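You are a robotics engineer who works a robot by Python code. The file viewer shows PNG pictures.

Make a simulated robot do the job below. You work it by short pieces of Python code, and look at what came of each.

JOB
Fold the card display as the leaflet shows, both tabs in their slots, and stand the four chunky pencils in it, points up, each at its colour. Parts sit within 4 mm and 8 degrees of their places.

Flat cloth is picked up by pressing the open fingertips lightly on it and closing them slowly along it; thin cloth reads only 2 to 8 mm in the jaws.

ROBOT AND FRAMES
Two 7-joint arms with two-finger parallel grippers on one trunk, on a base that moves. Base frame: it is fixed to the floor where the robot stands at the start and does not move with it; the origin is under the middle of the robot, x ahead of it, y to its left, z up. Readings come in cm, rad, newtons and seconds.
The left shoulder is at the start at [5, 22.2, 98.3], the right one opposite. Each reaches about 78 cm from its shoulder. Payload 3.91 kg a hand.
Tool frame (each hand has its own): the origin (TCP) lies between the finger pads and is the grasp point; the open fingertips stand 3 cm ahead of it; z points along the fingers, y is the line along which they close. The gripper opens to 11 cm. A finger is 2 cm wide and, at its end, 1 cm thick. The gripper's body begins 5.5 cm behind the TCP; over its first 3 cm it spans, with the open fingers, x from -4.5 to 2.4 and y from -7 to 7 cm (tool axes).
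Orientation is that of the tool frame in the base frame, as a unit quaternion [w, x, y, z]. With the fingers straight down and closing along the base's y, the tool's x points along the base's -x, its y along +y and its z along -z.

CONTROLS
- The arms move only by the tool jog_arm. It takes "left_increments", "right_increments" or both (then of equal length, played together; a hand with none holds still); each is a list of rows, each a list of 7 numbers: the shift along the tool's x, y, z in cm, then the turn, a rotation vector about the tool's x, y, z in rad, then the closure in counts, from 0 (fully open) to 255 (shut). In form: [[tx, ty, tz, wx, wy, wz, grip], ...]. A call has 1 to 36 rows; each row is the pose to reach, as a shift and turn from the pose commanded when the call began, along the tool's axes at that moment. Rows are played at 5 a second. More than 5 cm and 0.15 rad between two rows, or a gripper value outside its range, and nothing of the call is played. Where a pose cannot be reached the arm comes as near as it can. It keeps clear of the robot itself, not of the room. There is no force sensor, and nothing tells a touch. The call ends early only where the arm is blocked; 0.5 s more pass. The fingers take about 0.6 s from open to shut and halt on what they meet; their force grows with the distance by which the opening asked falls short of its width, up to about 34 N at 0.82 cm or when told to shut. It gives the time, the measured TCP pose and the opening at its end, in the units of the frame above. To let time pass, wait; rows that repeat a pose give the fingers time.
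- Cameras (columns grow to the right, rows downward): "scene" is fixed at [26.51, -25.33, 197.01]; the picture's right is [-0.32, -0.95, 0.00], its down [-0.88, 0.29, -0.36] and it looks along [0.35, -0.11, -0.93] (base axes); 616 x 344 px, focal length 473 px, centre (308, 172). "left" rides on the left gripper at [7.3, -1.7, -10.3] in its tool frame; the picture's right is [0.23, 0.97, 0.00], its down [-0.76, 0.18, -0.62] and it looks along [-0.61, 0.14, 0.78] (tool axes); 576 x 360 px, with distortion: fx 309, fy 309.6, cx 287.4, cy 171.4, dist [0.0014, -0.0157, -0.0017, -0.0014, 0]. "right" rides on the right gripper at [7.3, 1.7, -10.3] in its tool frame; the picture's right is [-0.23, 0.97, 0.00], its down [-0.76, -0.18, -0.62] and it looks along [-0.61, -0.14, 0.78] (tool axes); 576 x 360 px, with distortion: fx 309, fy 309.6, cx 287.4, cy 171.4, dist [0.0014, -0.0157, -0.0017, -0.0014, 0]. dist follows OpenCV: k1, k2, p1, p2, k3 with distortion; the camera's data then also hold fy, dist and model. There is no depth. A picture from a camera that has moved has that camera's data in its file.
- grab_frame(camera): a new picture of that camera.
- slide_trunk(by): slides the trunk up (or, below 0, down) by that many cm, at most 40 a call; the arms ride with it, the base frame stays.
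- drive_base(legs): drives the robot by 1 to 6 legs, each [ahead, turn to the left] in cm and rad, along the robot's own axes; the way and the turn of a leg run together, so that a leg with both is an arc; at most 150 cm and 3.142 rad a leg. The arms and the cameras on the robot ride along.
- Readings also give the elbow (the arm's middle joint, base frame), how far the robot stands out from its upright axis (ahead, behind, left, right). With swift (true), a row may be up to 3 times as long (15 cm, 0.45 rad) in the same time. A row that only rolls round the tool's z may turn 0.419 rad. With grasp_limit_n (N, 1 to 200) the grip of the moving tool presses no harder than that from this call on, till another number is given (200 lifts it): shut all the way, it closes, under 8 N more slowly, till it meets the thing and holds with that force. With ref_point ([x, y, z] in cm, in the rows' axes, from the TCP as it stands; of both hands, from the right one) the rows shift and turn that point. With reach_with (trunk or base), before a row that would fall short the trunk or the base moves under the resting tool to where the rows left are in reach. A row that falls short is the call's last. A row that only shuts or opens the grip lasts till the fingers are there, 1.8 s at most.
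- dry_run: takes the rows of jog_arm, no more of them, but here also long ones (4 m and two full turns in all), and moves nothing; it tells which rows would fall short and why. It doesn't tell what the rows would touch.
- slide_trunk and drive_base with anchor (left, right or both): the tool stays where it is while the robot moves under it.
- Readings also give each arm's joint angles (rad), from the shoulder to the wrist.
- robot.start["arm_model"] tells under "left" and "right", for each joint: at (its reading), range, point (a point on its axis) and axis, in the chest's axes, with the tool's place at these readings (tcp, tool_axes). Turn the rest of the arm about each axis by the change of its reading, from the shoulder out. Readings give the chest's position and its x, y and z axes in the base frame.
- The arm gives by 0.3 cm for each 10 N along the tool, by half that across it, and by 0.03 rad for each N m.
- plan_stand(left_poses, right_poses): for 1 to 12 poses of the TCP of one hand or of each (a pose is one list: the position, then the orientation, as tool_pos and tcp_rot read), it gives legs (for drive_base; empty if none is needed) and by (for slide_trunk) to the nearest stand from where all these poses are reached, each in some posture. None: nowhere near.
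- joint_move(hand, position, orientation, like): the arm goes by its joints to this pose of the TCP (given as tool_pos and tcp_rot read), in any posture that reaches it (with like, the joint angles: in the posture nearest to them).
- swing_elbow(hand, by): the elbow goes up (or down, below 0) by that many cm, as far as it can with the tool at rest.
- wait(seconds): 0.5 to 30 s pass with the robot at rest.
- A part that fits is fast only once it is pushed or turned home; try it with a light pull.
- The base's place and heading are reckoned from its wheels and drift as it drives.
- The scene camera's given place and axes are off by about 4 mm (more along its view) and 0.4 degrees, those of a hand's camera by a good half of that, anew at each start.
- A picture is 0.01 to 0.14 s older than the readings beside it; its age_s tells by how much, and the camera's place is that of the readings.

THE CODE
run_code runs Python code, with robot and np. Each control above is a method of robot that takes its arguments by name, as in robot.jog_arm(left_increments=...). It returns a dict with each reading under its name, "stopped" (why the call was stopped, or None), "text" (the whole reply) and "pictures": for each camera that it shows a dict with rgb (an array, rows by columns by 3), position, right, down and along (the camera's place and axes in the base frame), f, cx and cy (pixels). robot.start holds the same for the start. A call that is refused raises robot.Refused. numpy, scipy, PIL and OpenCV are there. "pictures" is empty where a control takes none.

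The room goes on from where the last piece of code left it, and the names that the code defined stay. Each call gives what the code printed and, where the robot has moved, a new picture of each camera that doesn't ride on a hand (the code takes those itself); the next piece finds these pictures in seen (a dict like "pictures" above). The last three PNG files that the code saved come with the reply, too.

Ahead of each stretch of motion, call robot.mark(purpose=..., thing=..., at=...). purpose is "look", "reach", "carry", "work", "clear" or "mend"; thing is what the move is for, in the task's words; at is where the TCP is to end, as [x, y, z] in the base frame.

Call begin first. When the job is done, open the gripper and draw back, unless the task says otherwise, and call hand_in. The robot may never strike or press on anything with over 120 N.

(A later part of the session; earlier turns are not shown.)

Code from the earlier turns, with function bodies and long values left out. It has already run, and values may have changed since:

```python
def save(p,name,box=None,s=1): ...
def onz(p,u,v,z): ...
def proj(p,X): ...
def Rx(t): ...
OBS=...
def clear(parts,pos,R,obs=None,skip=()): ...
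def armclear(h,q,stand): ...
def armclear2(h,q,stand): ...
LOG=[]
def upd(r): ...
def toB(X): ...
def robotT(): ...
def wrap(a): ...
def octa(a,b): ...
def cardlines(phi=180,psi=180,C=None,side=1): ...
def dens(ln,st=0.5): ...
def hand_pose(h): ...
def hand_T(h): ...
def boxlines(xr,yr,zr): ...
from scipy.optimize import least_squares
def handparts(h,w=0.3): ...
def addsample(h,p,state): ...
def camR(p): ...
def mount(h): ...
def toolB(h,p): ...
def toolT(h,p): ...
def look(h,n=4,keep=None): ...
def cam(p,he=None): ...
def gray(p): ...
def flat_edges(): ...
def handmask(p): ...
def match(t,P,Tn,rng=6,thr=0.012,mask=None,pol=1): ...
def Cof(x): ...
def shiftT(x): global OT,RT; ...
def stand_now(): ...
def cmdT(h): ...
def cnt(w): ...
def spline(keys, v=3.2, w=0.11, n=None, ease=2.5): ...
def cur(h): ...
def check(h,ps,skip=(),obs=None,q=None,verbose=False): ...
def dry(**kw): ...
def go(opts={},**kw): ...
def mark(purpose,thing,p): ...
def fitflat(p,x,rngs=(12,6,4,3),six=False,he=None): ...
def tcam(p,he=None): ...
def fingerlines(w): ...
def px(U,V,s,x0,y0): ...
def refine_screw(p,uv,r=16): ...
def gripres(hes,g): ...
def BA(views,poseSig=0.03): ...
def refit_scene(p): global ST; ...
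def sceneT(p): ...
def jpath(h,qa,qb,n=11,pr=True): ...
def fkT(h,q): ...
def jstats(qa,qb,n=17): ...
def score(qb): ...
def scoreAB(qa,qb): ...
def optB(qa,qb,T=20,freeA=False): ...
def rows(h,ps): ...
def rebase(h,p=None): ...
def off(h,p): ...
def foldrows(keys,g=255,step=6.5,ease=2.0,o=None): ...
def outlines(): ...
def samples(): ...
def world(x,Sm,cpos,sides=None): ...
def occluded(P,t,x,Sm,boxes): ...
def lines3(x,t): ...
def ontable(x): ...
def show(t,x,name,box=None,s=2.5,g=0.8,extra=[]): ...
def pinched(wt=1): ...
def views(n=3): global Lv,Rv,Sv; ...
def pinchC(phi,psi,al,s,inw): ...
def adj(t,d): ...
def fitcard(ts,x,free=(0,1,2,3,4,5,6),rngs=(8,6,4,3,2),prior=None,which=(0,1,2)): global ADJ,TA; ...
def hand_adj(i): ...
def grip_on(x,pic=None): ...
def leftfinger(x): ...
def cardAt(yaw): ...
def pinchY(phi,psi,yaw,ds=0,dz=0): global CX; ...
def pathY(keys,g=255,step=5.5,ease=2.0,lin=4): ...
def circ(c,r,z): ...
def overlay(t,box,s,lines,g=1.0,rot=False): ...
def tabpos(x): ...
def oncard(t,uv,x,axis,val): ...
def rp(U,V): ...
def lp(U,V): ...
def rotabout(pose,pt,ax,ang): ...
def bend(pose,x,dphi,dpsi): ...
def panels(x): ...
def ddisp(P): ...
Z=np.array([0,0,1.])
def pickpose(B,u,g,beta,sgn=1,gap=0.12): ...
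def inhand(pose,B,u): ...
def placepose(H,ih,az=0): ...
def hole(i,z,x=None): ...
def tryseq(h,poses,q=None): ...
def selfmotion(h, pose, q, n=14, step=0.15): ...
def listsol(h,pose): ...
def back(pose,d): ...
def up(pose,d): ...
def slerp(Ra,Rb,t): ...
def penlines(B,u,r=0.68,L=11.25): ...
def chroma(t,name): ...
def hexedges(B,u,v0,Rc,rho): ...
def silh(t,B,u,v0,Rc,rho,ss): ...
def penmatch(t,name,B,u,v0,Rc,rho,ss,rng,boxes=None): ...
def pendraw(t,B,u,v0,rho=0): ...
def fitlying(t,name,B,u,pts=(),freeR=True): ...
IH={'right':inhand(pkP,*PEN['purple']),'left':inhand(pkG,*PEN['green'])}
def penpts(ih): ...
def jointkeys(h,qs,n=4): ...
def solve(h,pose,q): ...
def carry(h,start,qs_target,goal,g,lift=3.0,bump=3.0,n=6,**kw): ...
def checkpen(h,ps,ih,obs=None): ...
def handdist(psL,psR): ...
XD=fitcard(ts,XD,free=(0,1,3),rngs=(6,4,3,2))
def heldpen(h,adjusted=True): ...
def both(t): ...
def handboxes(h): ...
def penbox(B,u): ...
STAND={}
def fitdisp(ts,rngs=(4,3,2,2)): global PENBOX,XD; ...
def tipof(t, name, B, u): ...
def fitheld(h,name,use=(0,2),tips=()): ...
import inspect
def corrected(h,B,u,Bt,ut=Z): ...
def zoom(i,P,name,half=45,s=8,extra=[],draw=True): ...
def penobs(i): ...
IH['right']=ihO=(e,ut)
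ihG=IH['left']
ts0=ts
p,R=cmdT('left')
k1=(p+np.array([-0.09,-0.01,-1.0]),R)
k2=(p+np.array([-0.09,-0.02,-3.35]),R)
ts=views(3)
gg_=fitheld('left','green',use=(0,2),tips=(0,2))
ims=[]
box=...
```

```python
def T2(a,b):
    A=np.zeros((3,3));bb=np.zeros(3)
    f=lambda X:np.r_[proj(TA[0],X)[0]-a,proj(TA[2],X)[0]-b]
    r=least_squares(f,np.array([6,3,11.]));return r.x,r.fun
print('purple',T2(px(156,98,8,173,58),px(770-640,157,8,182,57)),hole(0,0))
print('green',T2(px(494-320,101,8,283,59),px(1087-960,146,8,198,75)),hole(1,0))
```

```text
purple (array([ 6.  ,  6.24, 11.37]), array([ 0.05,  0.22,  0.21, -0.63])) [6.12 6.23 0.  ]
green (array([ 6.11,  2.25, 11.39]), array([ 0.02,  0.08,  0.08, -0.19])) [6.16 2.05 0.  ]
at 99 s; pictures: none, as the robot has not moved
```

```python
OBS['green']=penobs(1)
sd=stand_now()
c0=cmdT('left');g0=cnt(2.5)
b1=back(c0,3.5)
pw=placepose(np.array([-0.3,5.2,4.6]),ihG,-24)
print(pw[0])
kL=[(*c0,g0),(*b1,g0),(*pw,cnt(3.5))]
c1=cmdT('right')
oRn=np.array([0.06,-0.02,0.1])
hovO=placepose(hole(2,5.85)-oRn,ihO,60)
kR=[(*c1,255),(*placepose(np.array([6.5,-6.0,7.7]),ihO,61),255),(*placepose(hole(2,6.7)+np.array([0,-0.5,0]),ihO,60),255),(*hovO,255)]
psL=spline(kL,n=8);psL=psL+[psL[-1]]*2;psR=spline(kR,n=10)
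check('left',psL,verbose=True);check('right',psR);checkpen('right',psR,ihO);print(handdist(psL,psR))
endO=placepose(hole(2,0),ihO,60)
print([(n,clear({n:X},*endO)) for n,X in handparts('right',2.4).items()])
dry(left=psL,right=psR)
```

```text
[-2.69  6.27 13.42]
[3.17 2.97 9.35] (0.3, 'fing', 'green') (np.float64(13.7), 'post', 19) [ 1.63  0.58 -1.75  2.21  0.35 -1.45 -1.45]
[2.27 3.14 9.7 ] (0.7, 'fing', 'green') (np.float64(14.2), 'post', 19) [ 1.63  0.58 -1.74  2.25  0.36 -1.49 -1.45]
[ 0.87  3.57 10.38] (1.5, 'fing', 'purple') (np.float64(15.0), 'post', 19) [ 1.64  0.59 -1.72  2.3   0.38 -1.53 -1.45]
[-0.4   4.16 11.2 ] (2.6, 'fing', 'purple') (np.float64(16.0), 'post', 19) [ 1.65  0.61 -1.71  2.36  0.4  -1.56 -1.45]
[-1.48  4.94 12.08] (3.6, 'fing', 'purple') (np.float64(17.3), 'post', 19) [ 1.67  0.67 -1.69  2.42  0.43 -1.52 -1.49]
[-2.23  5.68 12.85] (4.4, 'fing', 'purple') (np.float64(18.4), 'post', 20) [ 1.69  0.74 -1.67  2.47  0.47 -1.46 -1.53]
[-2.58  6.12 13.28] (4.9, 'fing', 'purple') (np.float64(19.0), 'post', 21) [ 1.71  0.78 -1.66  2.48  0.5  -1.41 -1.57]
[-2.69  6.27 13.42] (5.1, 'fing', 'purple') (np.float64(19.2), 'post', 21) [ 1.72  0.79 -1.66  2.48  0.51 -1.39 -1.58]
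[-2.69  6.27 13.42] (5.1, 'fing', 'purple') (np.float64(19.2), 'post', 21) [ 1.72  0.79 -1.66  2.48  0.51 -1.39 -1.58]
[-2.69  6.27 13.42] (5.1, 'fing', 'purple') (np.float64(19.2), 'post', 21) [ 1.72  0.79 -1.67  2.48  0.51 -1.39 -1.57]
left 10 rows; hand (0.3, 'fing', 'green') @ 0 arm (np.float64(13.7), 'post', 19) ikerr 0.28 marg 0.03 q [ 1.72  0.79 -1.67  2.48  0.51 -1.39 -1.57]
right 10 rows; hand (3.5, 'fing', 'green') @ 9 arm (np.float64(16.4), 'peg', 27) ikerr 0.00 marg 0.70 q [ 1.46  0.79 -1.54  1.82 -0.86  0.21 -0.81]
  pencil [(2.4, 'display'), (2.3, 'display'), (2.3, 'display'), (2.0, 'display'), (1.1, 'display')]
7.663733985411087
[('fing', (0.7, 'fing', 'display')), ('body', (2.0, 'body', 'display')), ('cam', (9.6, 'cam', 'display')), ('wrist', (5.4, 'wrist', 'peg'))]
every row is in reach
at 99 s; pictures: scene
```

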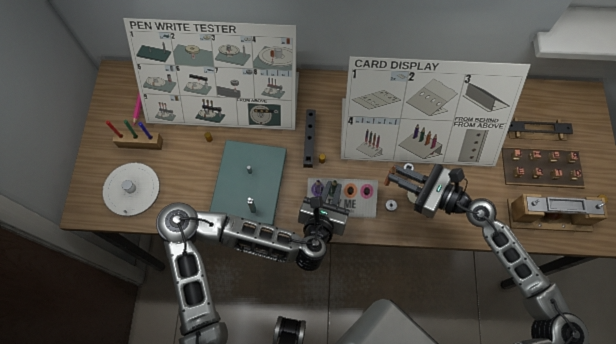

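```python
pw=placepose(np.array([1.3,3.9,4.4]),ihG,-21);print(pw[0])
kL=[(*c0,g0),(*back(c0,3.0),g0),(*pw,cnt(3.5))]
hovO=placepose(hole(2,5.85)-oRn,ihO,72)
kR=[(*c1,255),(*placepose(np.array([6.5,-6.0,7.7]),ihO,68),255),(*placepose(hole(2,6.7)+np.array([0,-0.5,0]),ihO,71.5),255),(*hovO,255)]
psL=spline(kL,n=7);psL=psL+[psL[-1]]*3;psR=spline(kR,n=10)
check('left',psL);qh=check('right',psR);checkpen('right',psR,ihO);print(handdist(psL,psR))
endO=placepose(hole(2,0),ihO,72)
print([(n,clear({n:X},*endO)) for n,X in handparts('right',2.4).items()],solve('right',endO,qh))
print(clear(handparts('left',2.5),*c0,obs=['purple']))
mark('clear','green pencil',pw[0])
go(left=[(*c0,g0)])
STAND['green']=(hole(1,0),Z.copy());STAND['purple']=(hole(0,0),Z.copy());del IH['left']
mark('carry','orange pencil',endO[0])
go(dict(grasp_limit_n=20),left=psL,right=psR)
ts=views(3);fitdisp(ts,rngs=(5,4,3,2))
oo_=fitheld('right','orange',use=(0,2),tips=(2,))
print(hole(2,0))
save(overlay(TA[2],None,2,[(l,(255,0,0)) for l in lines3(XD,TA[2])]+pendraw(TA[2],*oo_),0.8),'a.png')
save(overlay(TA[0],None,2,[(l,(255,0,0)) for l in lines3(XD,TA[0])]+pendraw(TA[0],*oo_),0.8),'b.png')
zoom(0,hole(2,5.5),'c.png',45,8,pendraw(TA[0],*oo_))
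```

```text
[-1.14  4.84 13.22]
left 10 rows; hand (0.3, 'fing', 'green') @ 0 arm (np.float64(13.7), 'post', 19) ikerr 0.00 marg 0.10 q [ 1.69  0.71 -1.65  2.41  0.49 -1.45 -1.55]
right 10 rows; hand (3.7, 'fing', 'green') @ 9 arm (np.float64(15.3), 'peg', 27) ikerr 0.00 marg 0.83 q [ 1.31  0.71 -1.3   1.62 -0.68  0.59 -1.11]
  pencil [(2.4, 'display'), (2.3, 'display'), (2.3, 'display'), (2.0, 'display'), (1.0, 'display')]
5.610843228489749
[('fing', (0.7, 'fing', 'display')), ('body', (1.6, 'body', 'display')), ('cam', (8.9, 'cam', 'display')), ('wrist', (3.9, 'wrist', 'peg'))] [ 1.16  0.69 -1.27  1.57 -0.68  0.59 -1.25]
(0.8, 'fing', 'purple')
["left joints allow a turn about the tool's z of: [2.443, -4.712]"]
left t 100.0 at [3.6  2.8  9.08] err [ 0.13 -0.13 -0.17] [-0.003, 0.001, 0.003] w 2.55 q [1.63, 0.572, -1.766, 2.201, 0.347, -1.442, -1.442] elb [-9.76 35.68 21.54] chest 98.47
["left joints allow a turn about the tool's z of: [2.443, -5.236]", "right joints allow a turn about the tool's z of: [5.236, -2.094]"]
left t 102.4 at [-1.2   4.66 13.03] err [-0.06 -0.17 -0.19] [0.002, -0.002, 0.003] w 3.45 q [1.752, 0.696, -1.719, 2.414, 0.494, -1.428, -1.501] elb [-11.58  38.93  24.65] chest 98.48
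right t 102.4 at [ 5.19 -4.64 13.97] err [-0.15 -0.03  0.13] [0.0, 0.001, -0.003] w 1.44 q [1.339, 0.723, -1.349, 1.627, -0.632, 0.565, -1.133] elb [-23.13 -40.31  15.18] chest 98.48
off L [-0.   -0.06 -0.09] R [ 0.03 -0.03  0.17]
card xyz [ 0.36 -0.1  -0.02] yaw 0.35 pitch -0.15 roll 0.00 phi 35.6 psi 53.4 [[0, 31, 0], [0, 29, 0], [0, 0, 0]] res 0.27
adj [[0.021, -0.073, -0.095, 0.002, -0.001, -0.004], [-0.005, 0.018, 0.001, 0.0, 0.0, 0.0], [0.0, 0.0, 0.0, 0.0, 0.0, 0.0]]
orange in-hand change [-0.062, 0.116, -0.029, -0.0, -0.028] [[21, 17], [22, 0]] end [ 6.47 -2.33  5.89] axis [-0.0256, 0.0097, 0.9996]
[ 6.19 -2.16  0.  ]
at 102 s; pictures: scene, a.png, b.png, c.png
```

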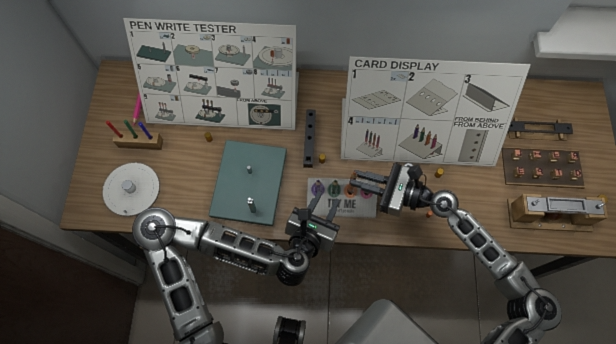

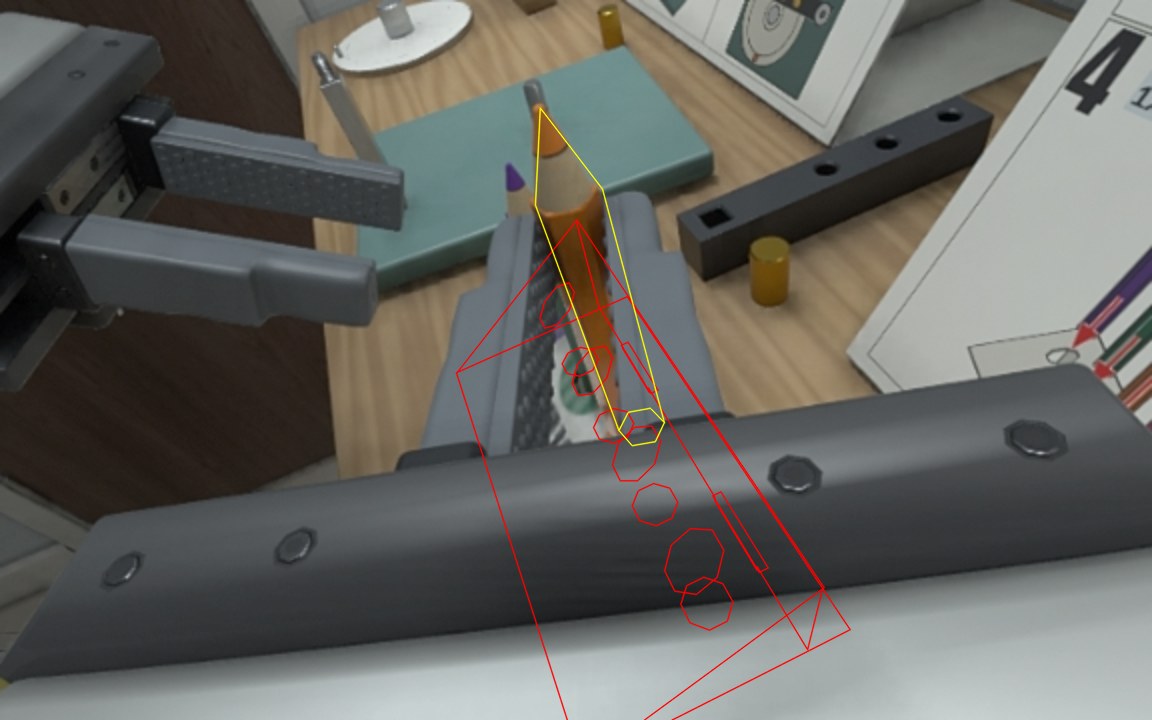

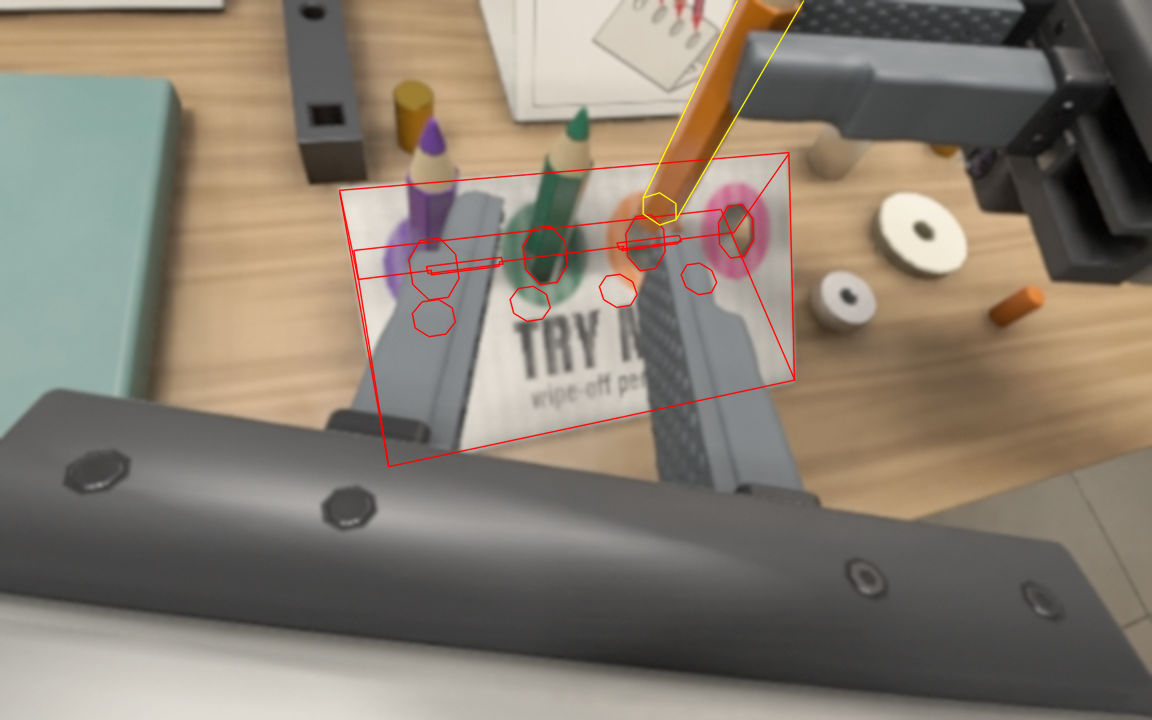

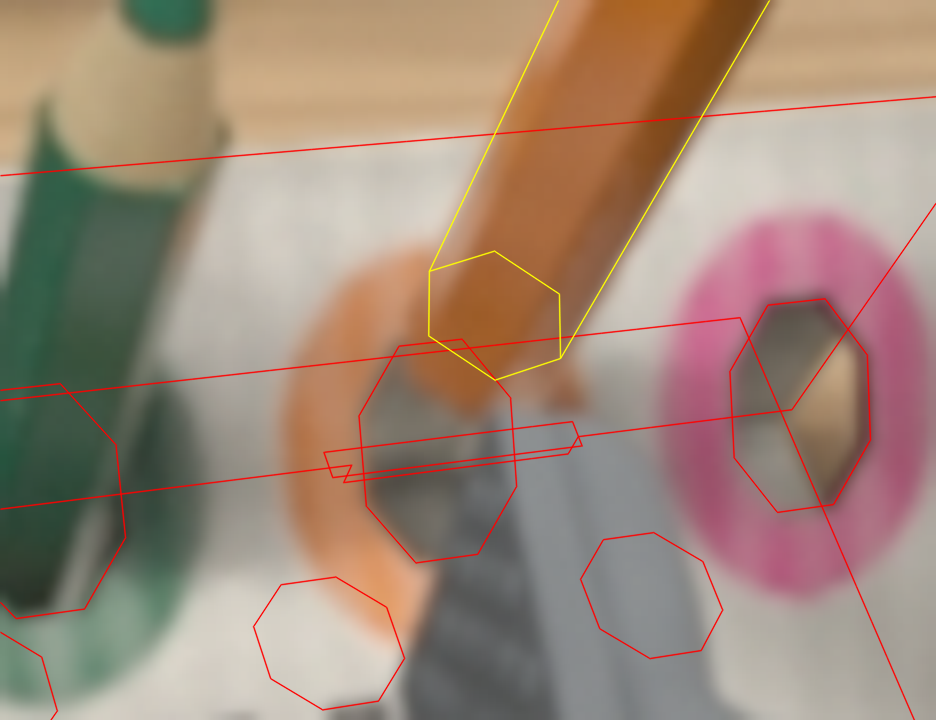

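```python
uvd=proj(TA[0],oo_[0])[0];uvr=uvd+np.array([-24,37])/8
p,R=hand_adj(2);E0=p+R@ihO[0];U0=R@ihO[1];print('by grasp',E0,U0,proj(TA[0],E0)[0],uvr)
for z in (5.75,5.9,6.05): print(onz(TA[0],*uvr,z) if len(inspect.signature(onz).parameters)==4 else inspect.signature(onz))
zoom(0,hole(2,5.5),'c.png',45,8,pendraw(TA[0],E0,U0,R[:,1]))
zoom(0,hole(2,5.5),'b.png',30,12,draw=False)
zoom(2,hole(1,5.5),'a.png',55,7,pendraw(TA[2],E0,U0,R[:,1]))
```

```text
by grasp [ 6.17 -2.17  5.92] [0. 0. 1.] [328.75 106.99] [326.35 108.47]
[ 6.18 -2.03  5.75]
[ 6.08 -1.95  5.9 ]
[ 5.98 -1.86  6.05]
at 102 s; pictures: c.png, b.png, a.png
```

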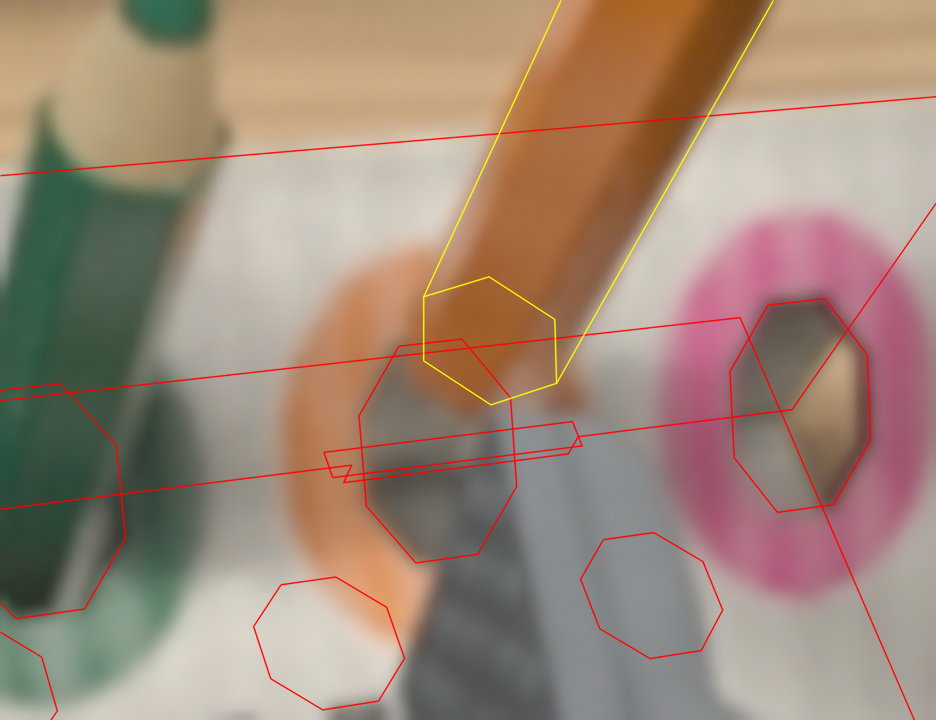

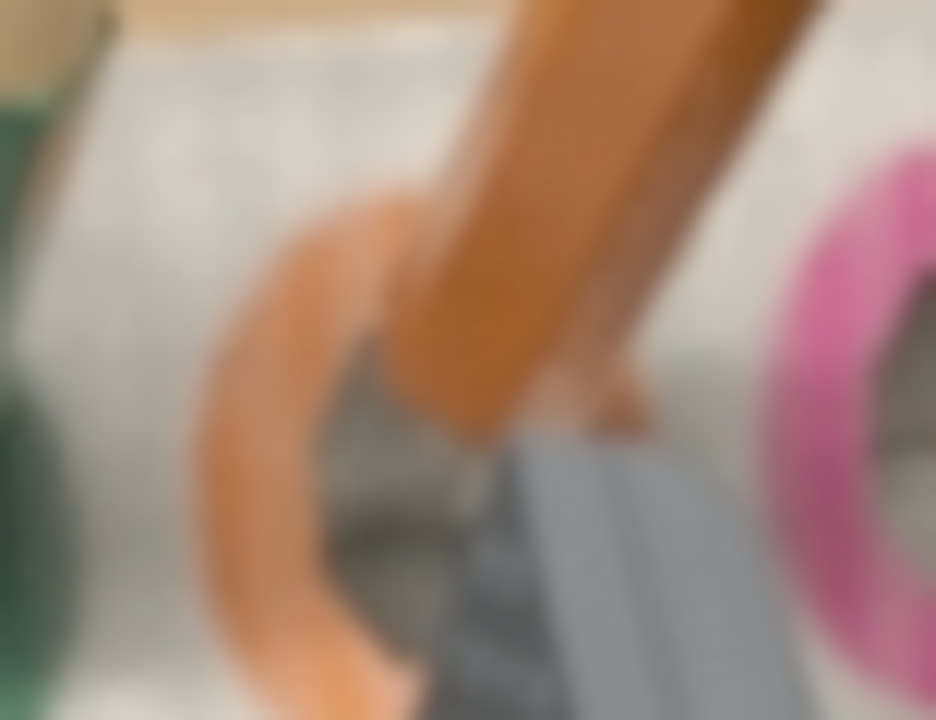

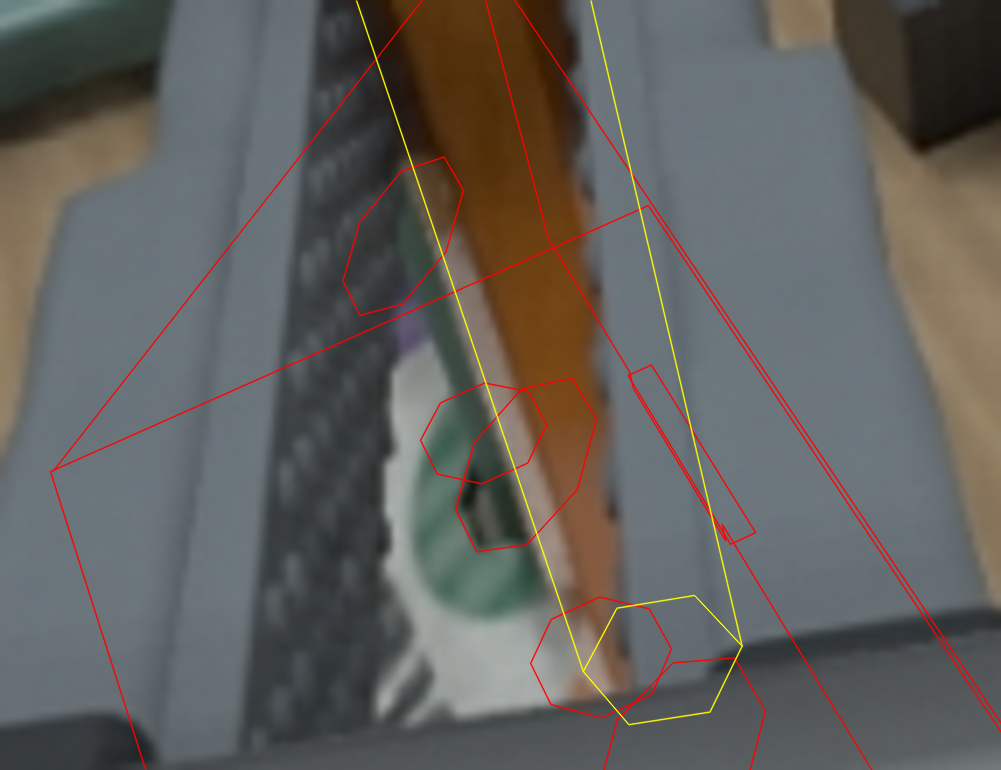

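```python
ts0=ts;XD0=XD.copy()
B=np.array([6.18,-2.04,5.77]);u=np.array([0,-0.008,1.]);u/=np.linalg.norm(u)
tgt=np.array([6.19,-2.16,4.45])
g1=corrected('right',B,u,tgt);mid=corrected('right',B,u,tgt+Z*0.85)
go(dict(grasp_limit_n=20),right=spline([cur('right'),(*mid,255),(*g1,255)],n=7))
ts=views(3);fitdisp(ts,rngs=(5,4,3,2))
p,R=hand_adj(2);E0=p+R@ihO[0];U0=R@ihO[1];print('by grasp',E0,U0,hole(2,0))
box=(290,70,390,150)
save(np.concatenate([overlay(ts0[0],box,6,[],0.8),overlay(ts[0],box,6,[],0.8)],1),'b.png')
zoom(0,hole(2,5),'c.png',40,9,pendraw(TA[0],E0,U0,R[:,1]))
zoom(2,hole(1,4.5),'a.png',55,7,pendraw(TA[2],E0,U0,R[:,1]))
```

```text
["right joints allow a turn about the tool's z of: [5.236, -2.094]"]
right t 104.1 at [ 5.33 -4.61 12.69] err [-0.01  0.06  0.15] [0.005, 0.002, 0.002] w 1.44 q [1.3, 0.714, -1.335, 1.609, -0.628, 0.579, -1.173] elb [-23.2  -40.41  14.36] chest 98.48
off L [-0.   -0.07 -0.1 ] R [0.1  0.03 0.14]
card xyz [ 0.33 -0.1  -0.02] yaw 0.25 pitch -0.15 roll 0.00 phi 35.6 psi 53.4 [[0, 29, 0], [0, 25, 0], [0, 0, 0]] res 0.24
adj [[0.014, -0.071, -0.097, 0.002, 0.0, -0.004], [-0.003, 0.018, 0.002, 0.0, 0.0, 0.0], [0.0, 0.0, 0.0, 0.0, 0.0, 0.0]]
by grasp [ 6.22 -2.14  4.59] [ 0. -0.  1.] [ 6.16 -2.17  0.  ]
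at 104 s; pictures: scene, b.png, c.png, a.png
```

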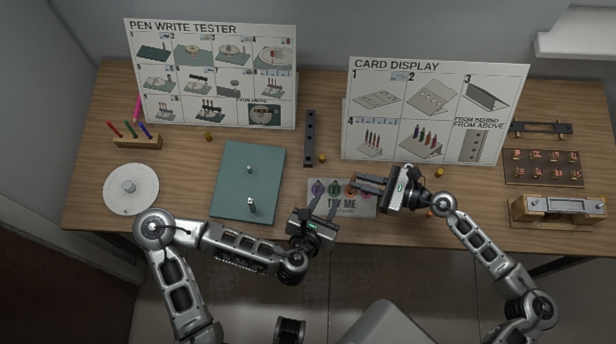

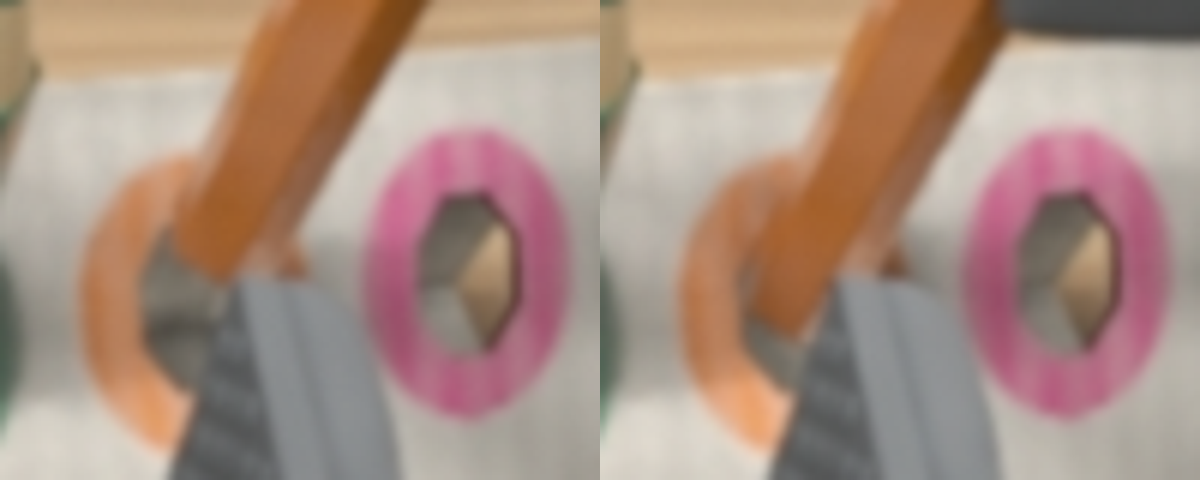

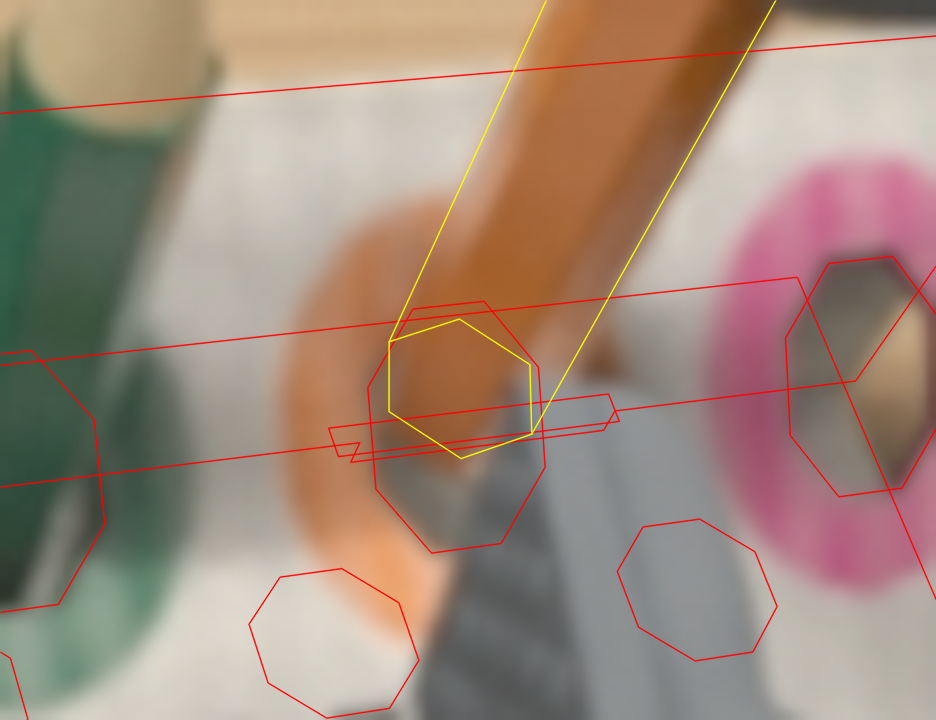

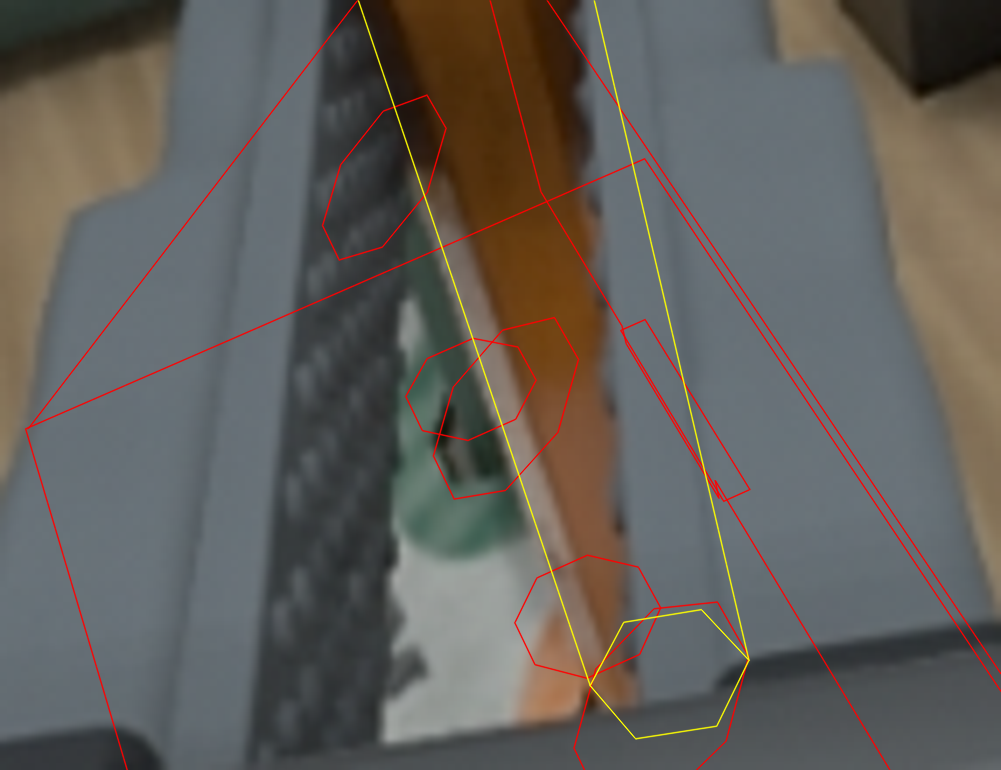

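```python
ts0=ts;XD0=XD.copy()
p,R=cmdT('right');k1=(p+np.array([0,0,-1.0]),R);k2=(p+np.array([-0.04,0.0,-4.45]),R)
go(dict(grasp_limit_n=20),right=spline([cur('right'),(*k1,255),(*k2,255)],n=12))
ts=views(3);fitdisp(ts,rngs=(5,4,3,2))
p,R=hand_adj(2);E0=p+R@ihO[0];U0=R@ihO[1];print('by grasp',E0,U0,hole(2,0))
box=(270,40,400,160)
save(np.concatenate([overlay(ts0[0],box,5,[],0.8),overlay(ts[0],box,5,[],0.8)],1),'b.png')
zoom(0,hole(2,7),'c.png',55,7,pendraw(TA[0],E0,U0,R[:,1]))
save(overlay(TA[2],(180,20,400,240),4,[(l,(255,0,0)) for l in lines3(XD,TA[2])]+pendraw(TA[2],E0,U0,R[:,1]),0.8),'a.png')
```

```text
["right joints allow a turn about the tool's z of: [5.411, -2.094]"]
right t 106.8 at [ 5.21 -4.76  8.32] err [-0.09 -0.1   0.23] [0.008, 0.001, 0.008] w 1.44 q [1.183, 0.7, -1.306, 1.58, -0.63, 0.583, -1.279] elb [-23.73 -39.42  11.79] chest 98.49
off L [-0.01 -0.07 -0.09] R [ 0.13 -0.02  0.16]
card xyz [ 0.3  -0.05 -0.02] yaw -0.31 pitch -0.15 roll 0.00 phi 35.6 psi 53.4 [[0, 17, 0], [0, 21, 0], [0, 11, 0]] res 0.26
adj [[0.034, -0.079, -0.103, 0.001, 0.0, -0.002], [-0.011, 0.022, -0.0, 0.0, 0.0, 0.0], [0.008, -0.007, -0.011, -0.001, -0.0, -0.001]]
by grasp [ 6.25 -2.2   0.15] [-0. -0.  1.] [ 6.1  -2.17  0.  ]
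at 107 s; pictures: scene, b.png, c.png, a.png
```

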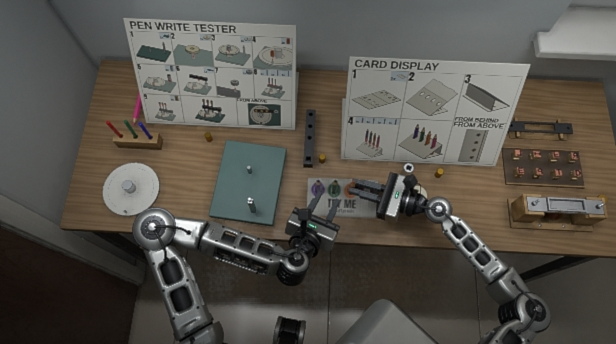

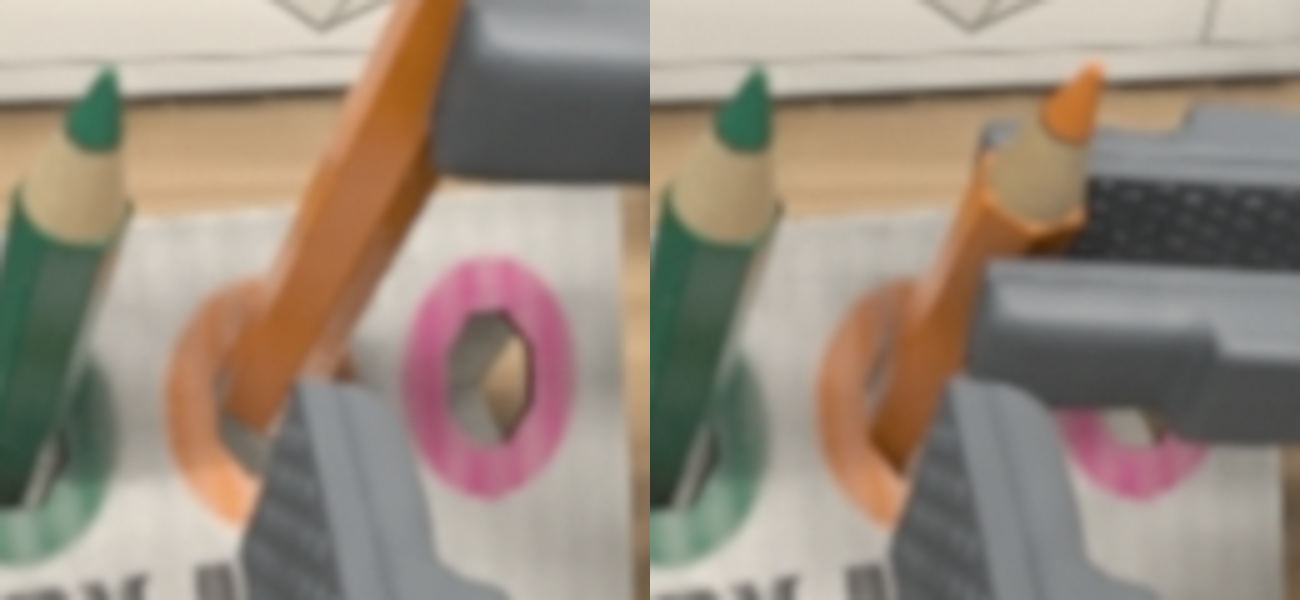

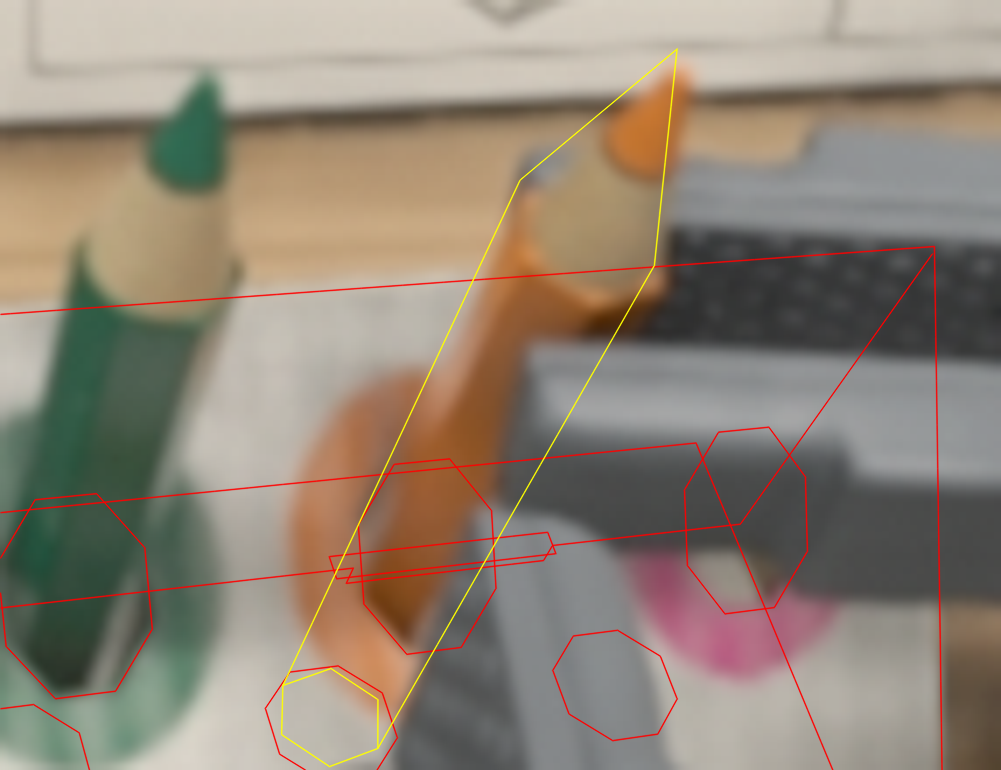

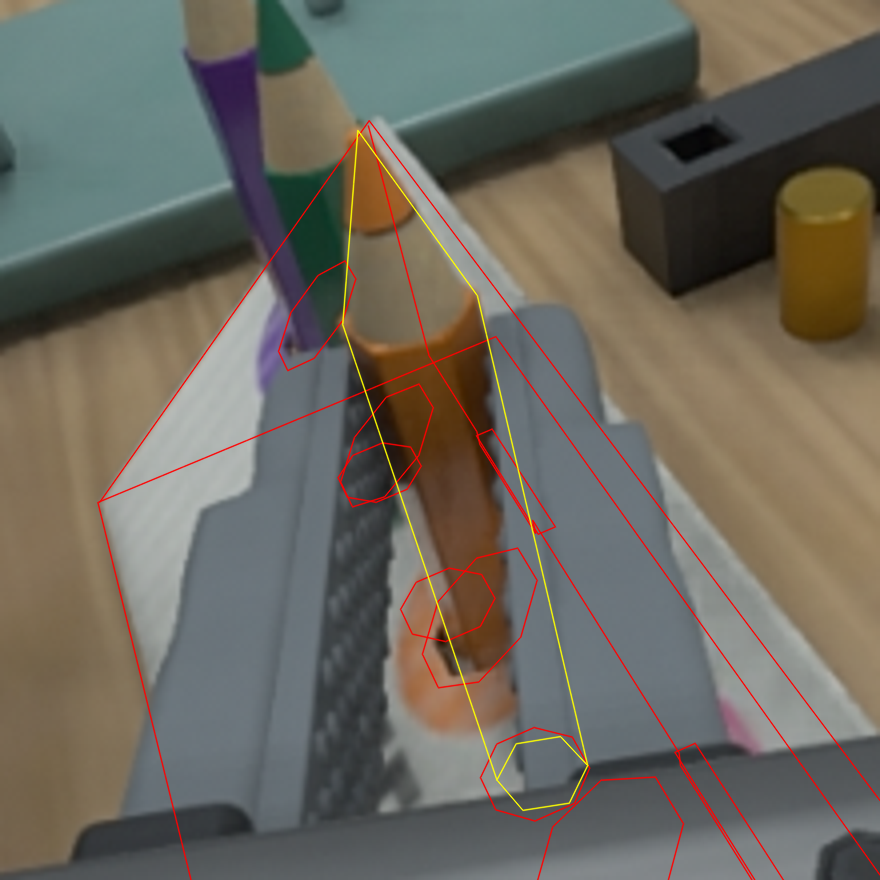

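```python
print(LOG[-1]);print(sd,stand_now())
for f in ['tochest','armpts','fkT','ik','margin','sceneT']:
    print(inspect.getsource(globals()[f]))
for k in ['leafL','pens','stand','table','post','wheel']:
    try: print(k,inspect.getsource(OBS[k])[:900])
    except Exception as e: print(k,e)
save(overlay(Sv,(60,10,260,220),5,[],0.8),'a.png')
save(overlay(Sv,None,2,[],0.5),'b.png')
```

```text
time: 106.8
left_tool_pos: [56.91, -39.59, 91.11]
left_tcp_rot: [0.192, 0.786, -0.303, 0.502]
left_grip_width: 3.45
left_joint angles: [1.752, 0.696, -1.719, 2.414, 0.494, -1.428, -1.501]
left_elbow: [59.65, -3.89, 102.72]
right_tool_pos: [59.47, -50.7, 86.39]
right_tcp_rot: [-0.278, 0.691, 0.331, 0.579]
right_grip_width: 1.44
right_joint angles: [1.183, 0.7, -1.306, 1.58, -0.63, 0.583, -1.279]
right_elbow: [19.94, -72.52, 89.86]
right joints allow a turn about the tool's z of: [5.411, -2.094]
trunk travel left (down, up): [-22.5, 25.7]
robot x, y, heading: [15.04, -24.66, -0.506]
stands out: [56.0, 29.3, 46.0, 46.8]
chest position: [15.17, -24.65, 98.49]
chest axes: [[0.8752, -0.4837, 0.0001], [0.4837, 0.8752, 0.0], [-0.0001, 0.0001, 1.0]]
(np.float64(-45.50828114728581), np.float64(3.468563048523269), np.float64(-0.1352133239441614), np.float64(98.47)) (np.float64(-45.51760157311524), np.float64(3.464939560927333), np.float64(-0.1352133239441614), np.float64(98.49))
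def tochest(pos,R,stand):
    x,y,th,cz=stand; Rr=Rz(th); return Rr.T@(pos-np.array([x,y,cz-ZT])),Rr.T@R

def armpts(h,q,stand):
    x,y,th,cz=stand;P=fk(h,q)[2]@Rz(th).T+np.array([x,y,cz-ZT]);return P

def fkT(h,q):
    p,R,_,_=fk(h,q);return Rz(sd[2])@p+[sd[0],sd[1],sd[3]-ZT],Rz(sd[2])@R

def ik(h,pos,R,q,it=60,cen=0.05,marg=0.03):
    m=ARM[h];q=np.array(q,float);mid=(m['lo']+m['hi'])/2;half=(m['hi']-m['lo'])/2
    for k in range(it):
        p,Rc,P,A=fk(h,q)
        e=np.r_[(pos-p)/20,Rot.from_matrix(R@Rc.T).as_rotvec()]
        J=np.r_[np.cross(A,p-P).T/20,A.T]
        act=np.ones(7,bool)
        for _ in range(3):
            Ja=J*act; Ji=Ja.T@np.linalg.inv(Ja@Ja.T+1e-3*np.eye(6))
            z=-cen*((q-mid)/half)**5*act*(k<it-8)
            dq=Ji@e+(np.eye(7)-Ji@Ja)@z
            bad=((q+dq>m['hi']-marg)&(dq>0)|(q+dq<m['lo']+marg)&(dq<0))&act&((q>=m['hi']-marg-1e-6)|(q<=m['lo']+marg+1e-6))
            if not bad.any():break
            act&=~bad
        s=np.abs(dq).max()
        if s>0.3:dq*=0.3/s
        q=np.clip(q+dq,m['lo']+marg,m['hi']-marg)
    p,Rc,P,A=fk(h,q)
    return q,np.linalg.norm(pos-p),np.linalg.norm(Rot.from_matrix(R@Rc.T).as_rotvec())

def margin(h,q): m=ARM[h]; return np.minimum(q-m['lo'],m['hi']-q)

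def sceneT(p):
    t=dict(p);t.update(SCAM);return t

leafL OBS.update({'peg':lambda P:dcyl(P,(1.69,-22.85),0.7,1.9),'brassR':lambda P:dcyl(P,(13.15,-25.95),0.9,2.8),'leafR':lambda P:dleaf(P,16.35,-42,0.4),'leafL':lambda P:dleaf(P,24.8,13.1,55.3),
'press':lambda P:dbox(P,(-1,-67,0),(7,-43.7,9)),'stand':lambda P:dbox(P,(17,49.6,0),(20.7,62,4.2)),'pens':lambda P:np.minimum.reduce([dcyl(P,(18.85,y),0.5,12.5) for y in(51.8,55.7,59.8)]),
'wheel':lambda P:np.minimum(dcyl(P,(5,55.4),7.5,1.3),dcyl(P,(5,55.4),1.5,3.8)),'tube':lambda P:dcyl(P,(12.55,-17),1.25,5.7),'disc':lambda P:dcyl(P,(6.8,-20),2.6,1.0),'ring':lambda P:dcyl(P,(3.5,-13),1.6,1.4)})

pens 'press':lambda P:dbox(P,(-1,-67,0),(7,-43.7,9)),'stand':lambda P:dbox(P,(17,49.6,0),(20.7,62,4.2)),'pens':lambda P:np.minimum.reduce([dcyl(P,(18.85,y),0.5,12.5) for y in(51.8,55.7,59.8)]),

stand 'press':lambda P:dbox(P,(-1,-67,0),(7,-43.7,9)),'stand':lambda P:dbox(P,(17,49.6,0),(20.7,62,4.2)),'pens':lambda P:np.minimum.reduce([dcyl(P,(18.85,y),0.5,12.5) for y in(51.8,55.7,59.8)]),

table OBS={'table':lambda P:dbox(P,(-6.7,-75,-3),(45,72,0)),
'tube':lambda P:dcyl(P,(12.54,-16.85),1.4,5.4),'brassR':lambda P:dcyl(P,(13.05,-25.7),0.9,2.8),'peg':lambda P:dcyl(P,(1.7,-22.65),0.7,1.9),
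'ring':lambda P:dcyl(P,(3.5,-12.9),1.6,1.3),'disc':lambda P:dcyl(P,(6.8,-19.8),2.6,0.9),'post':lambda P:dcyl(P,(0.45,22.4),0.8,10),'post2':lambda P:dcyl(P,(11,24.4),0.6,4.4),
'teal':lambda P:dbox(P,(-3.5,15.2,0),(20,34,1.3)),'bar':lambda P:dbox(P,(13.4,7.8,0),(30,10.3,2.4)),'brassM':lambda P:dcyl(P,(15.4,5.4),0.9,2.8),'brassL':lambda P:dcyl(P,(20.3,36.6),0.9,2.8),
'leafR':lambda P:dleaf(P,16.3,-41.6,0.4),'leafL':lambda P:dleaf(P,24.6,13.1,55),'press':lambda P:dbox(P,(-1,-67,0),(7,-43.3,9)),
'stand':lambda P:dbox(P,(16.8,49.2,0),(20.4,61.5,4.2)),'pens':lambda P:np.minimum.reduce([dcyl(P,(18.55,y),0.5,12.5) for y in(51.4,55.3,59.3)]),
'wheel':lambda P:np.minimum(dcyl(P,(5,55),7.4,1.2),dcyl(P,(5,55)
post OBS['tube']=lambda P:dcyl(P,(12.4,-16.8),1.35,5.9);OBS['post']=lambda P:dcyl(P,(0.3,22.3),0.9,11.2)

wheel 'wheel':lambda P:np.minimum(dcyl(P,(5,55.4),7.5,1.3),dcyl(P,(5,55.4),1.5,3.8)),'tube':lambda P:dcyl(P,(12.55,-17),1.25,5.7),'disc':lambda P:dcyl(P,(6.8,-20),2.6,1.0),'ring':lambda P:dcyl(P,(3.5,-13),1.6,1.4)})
at 107 s; pictures: a.png, b.png
```

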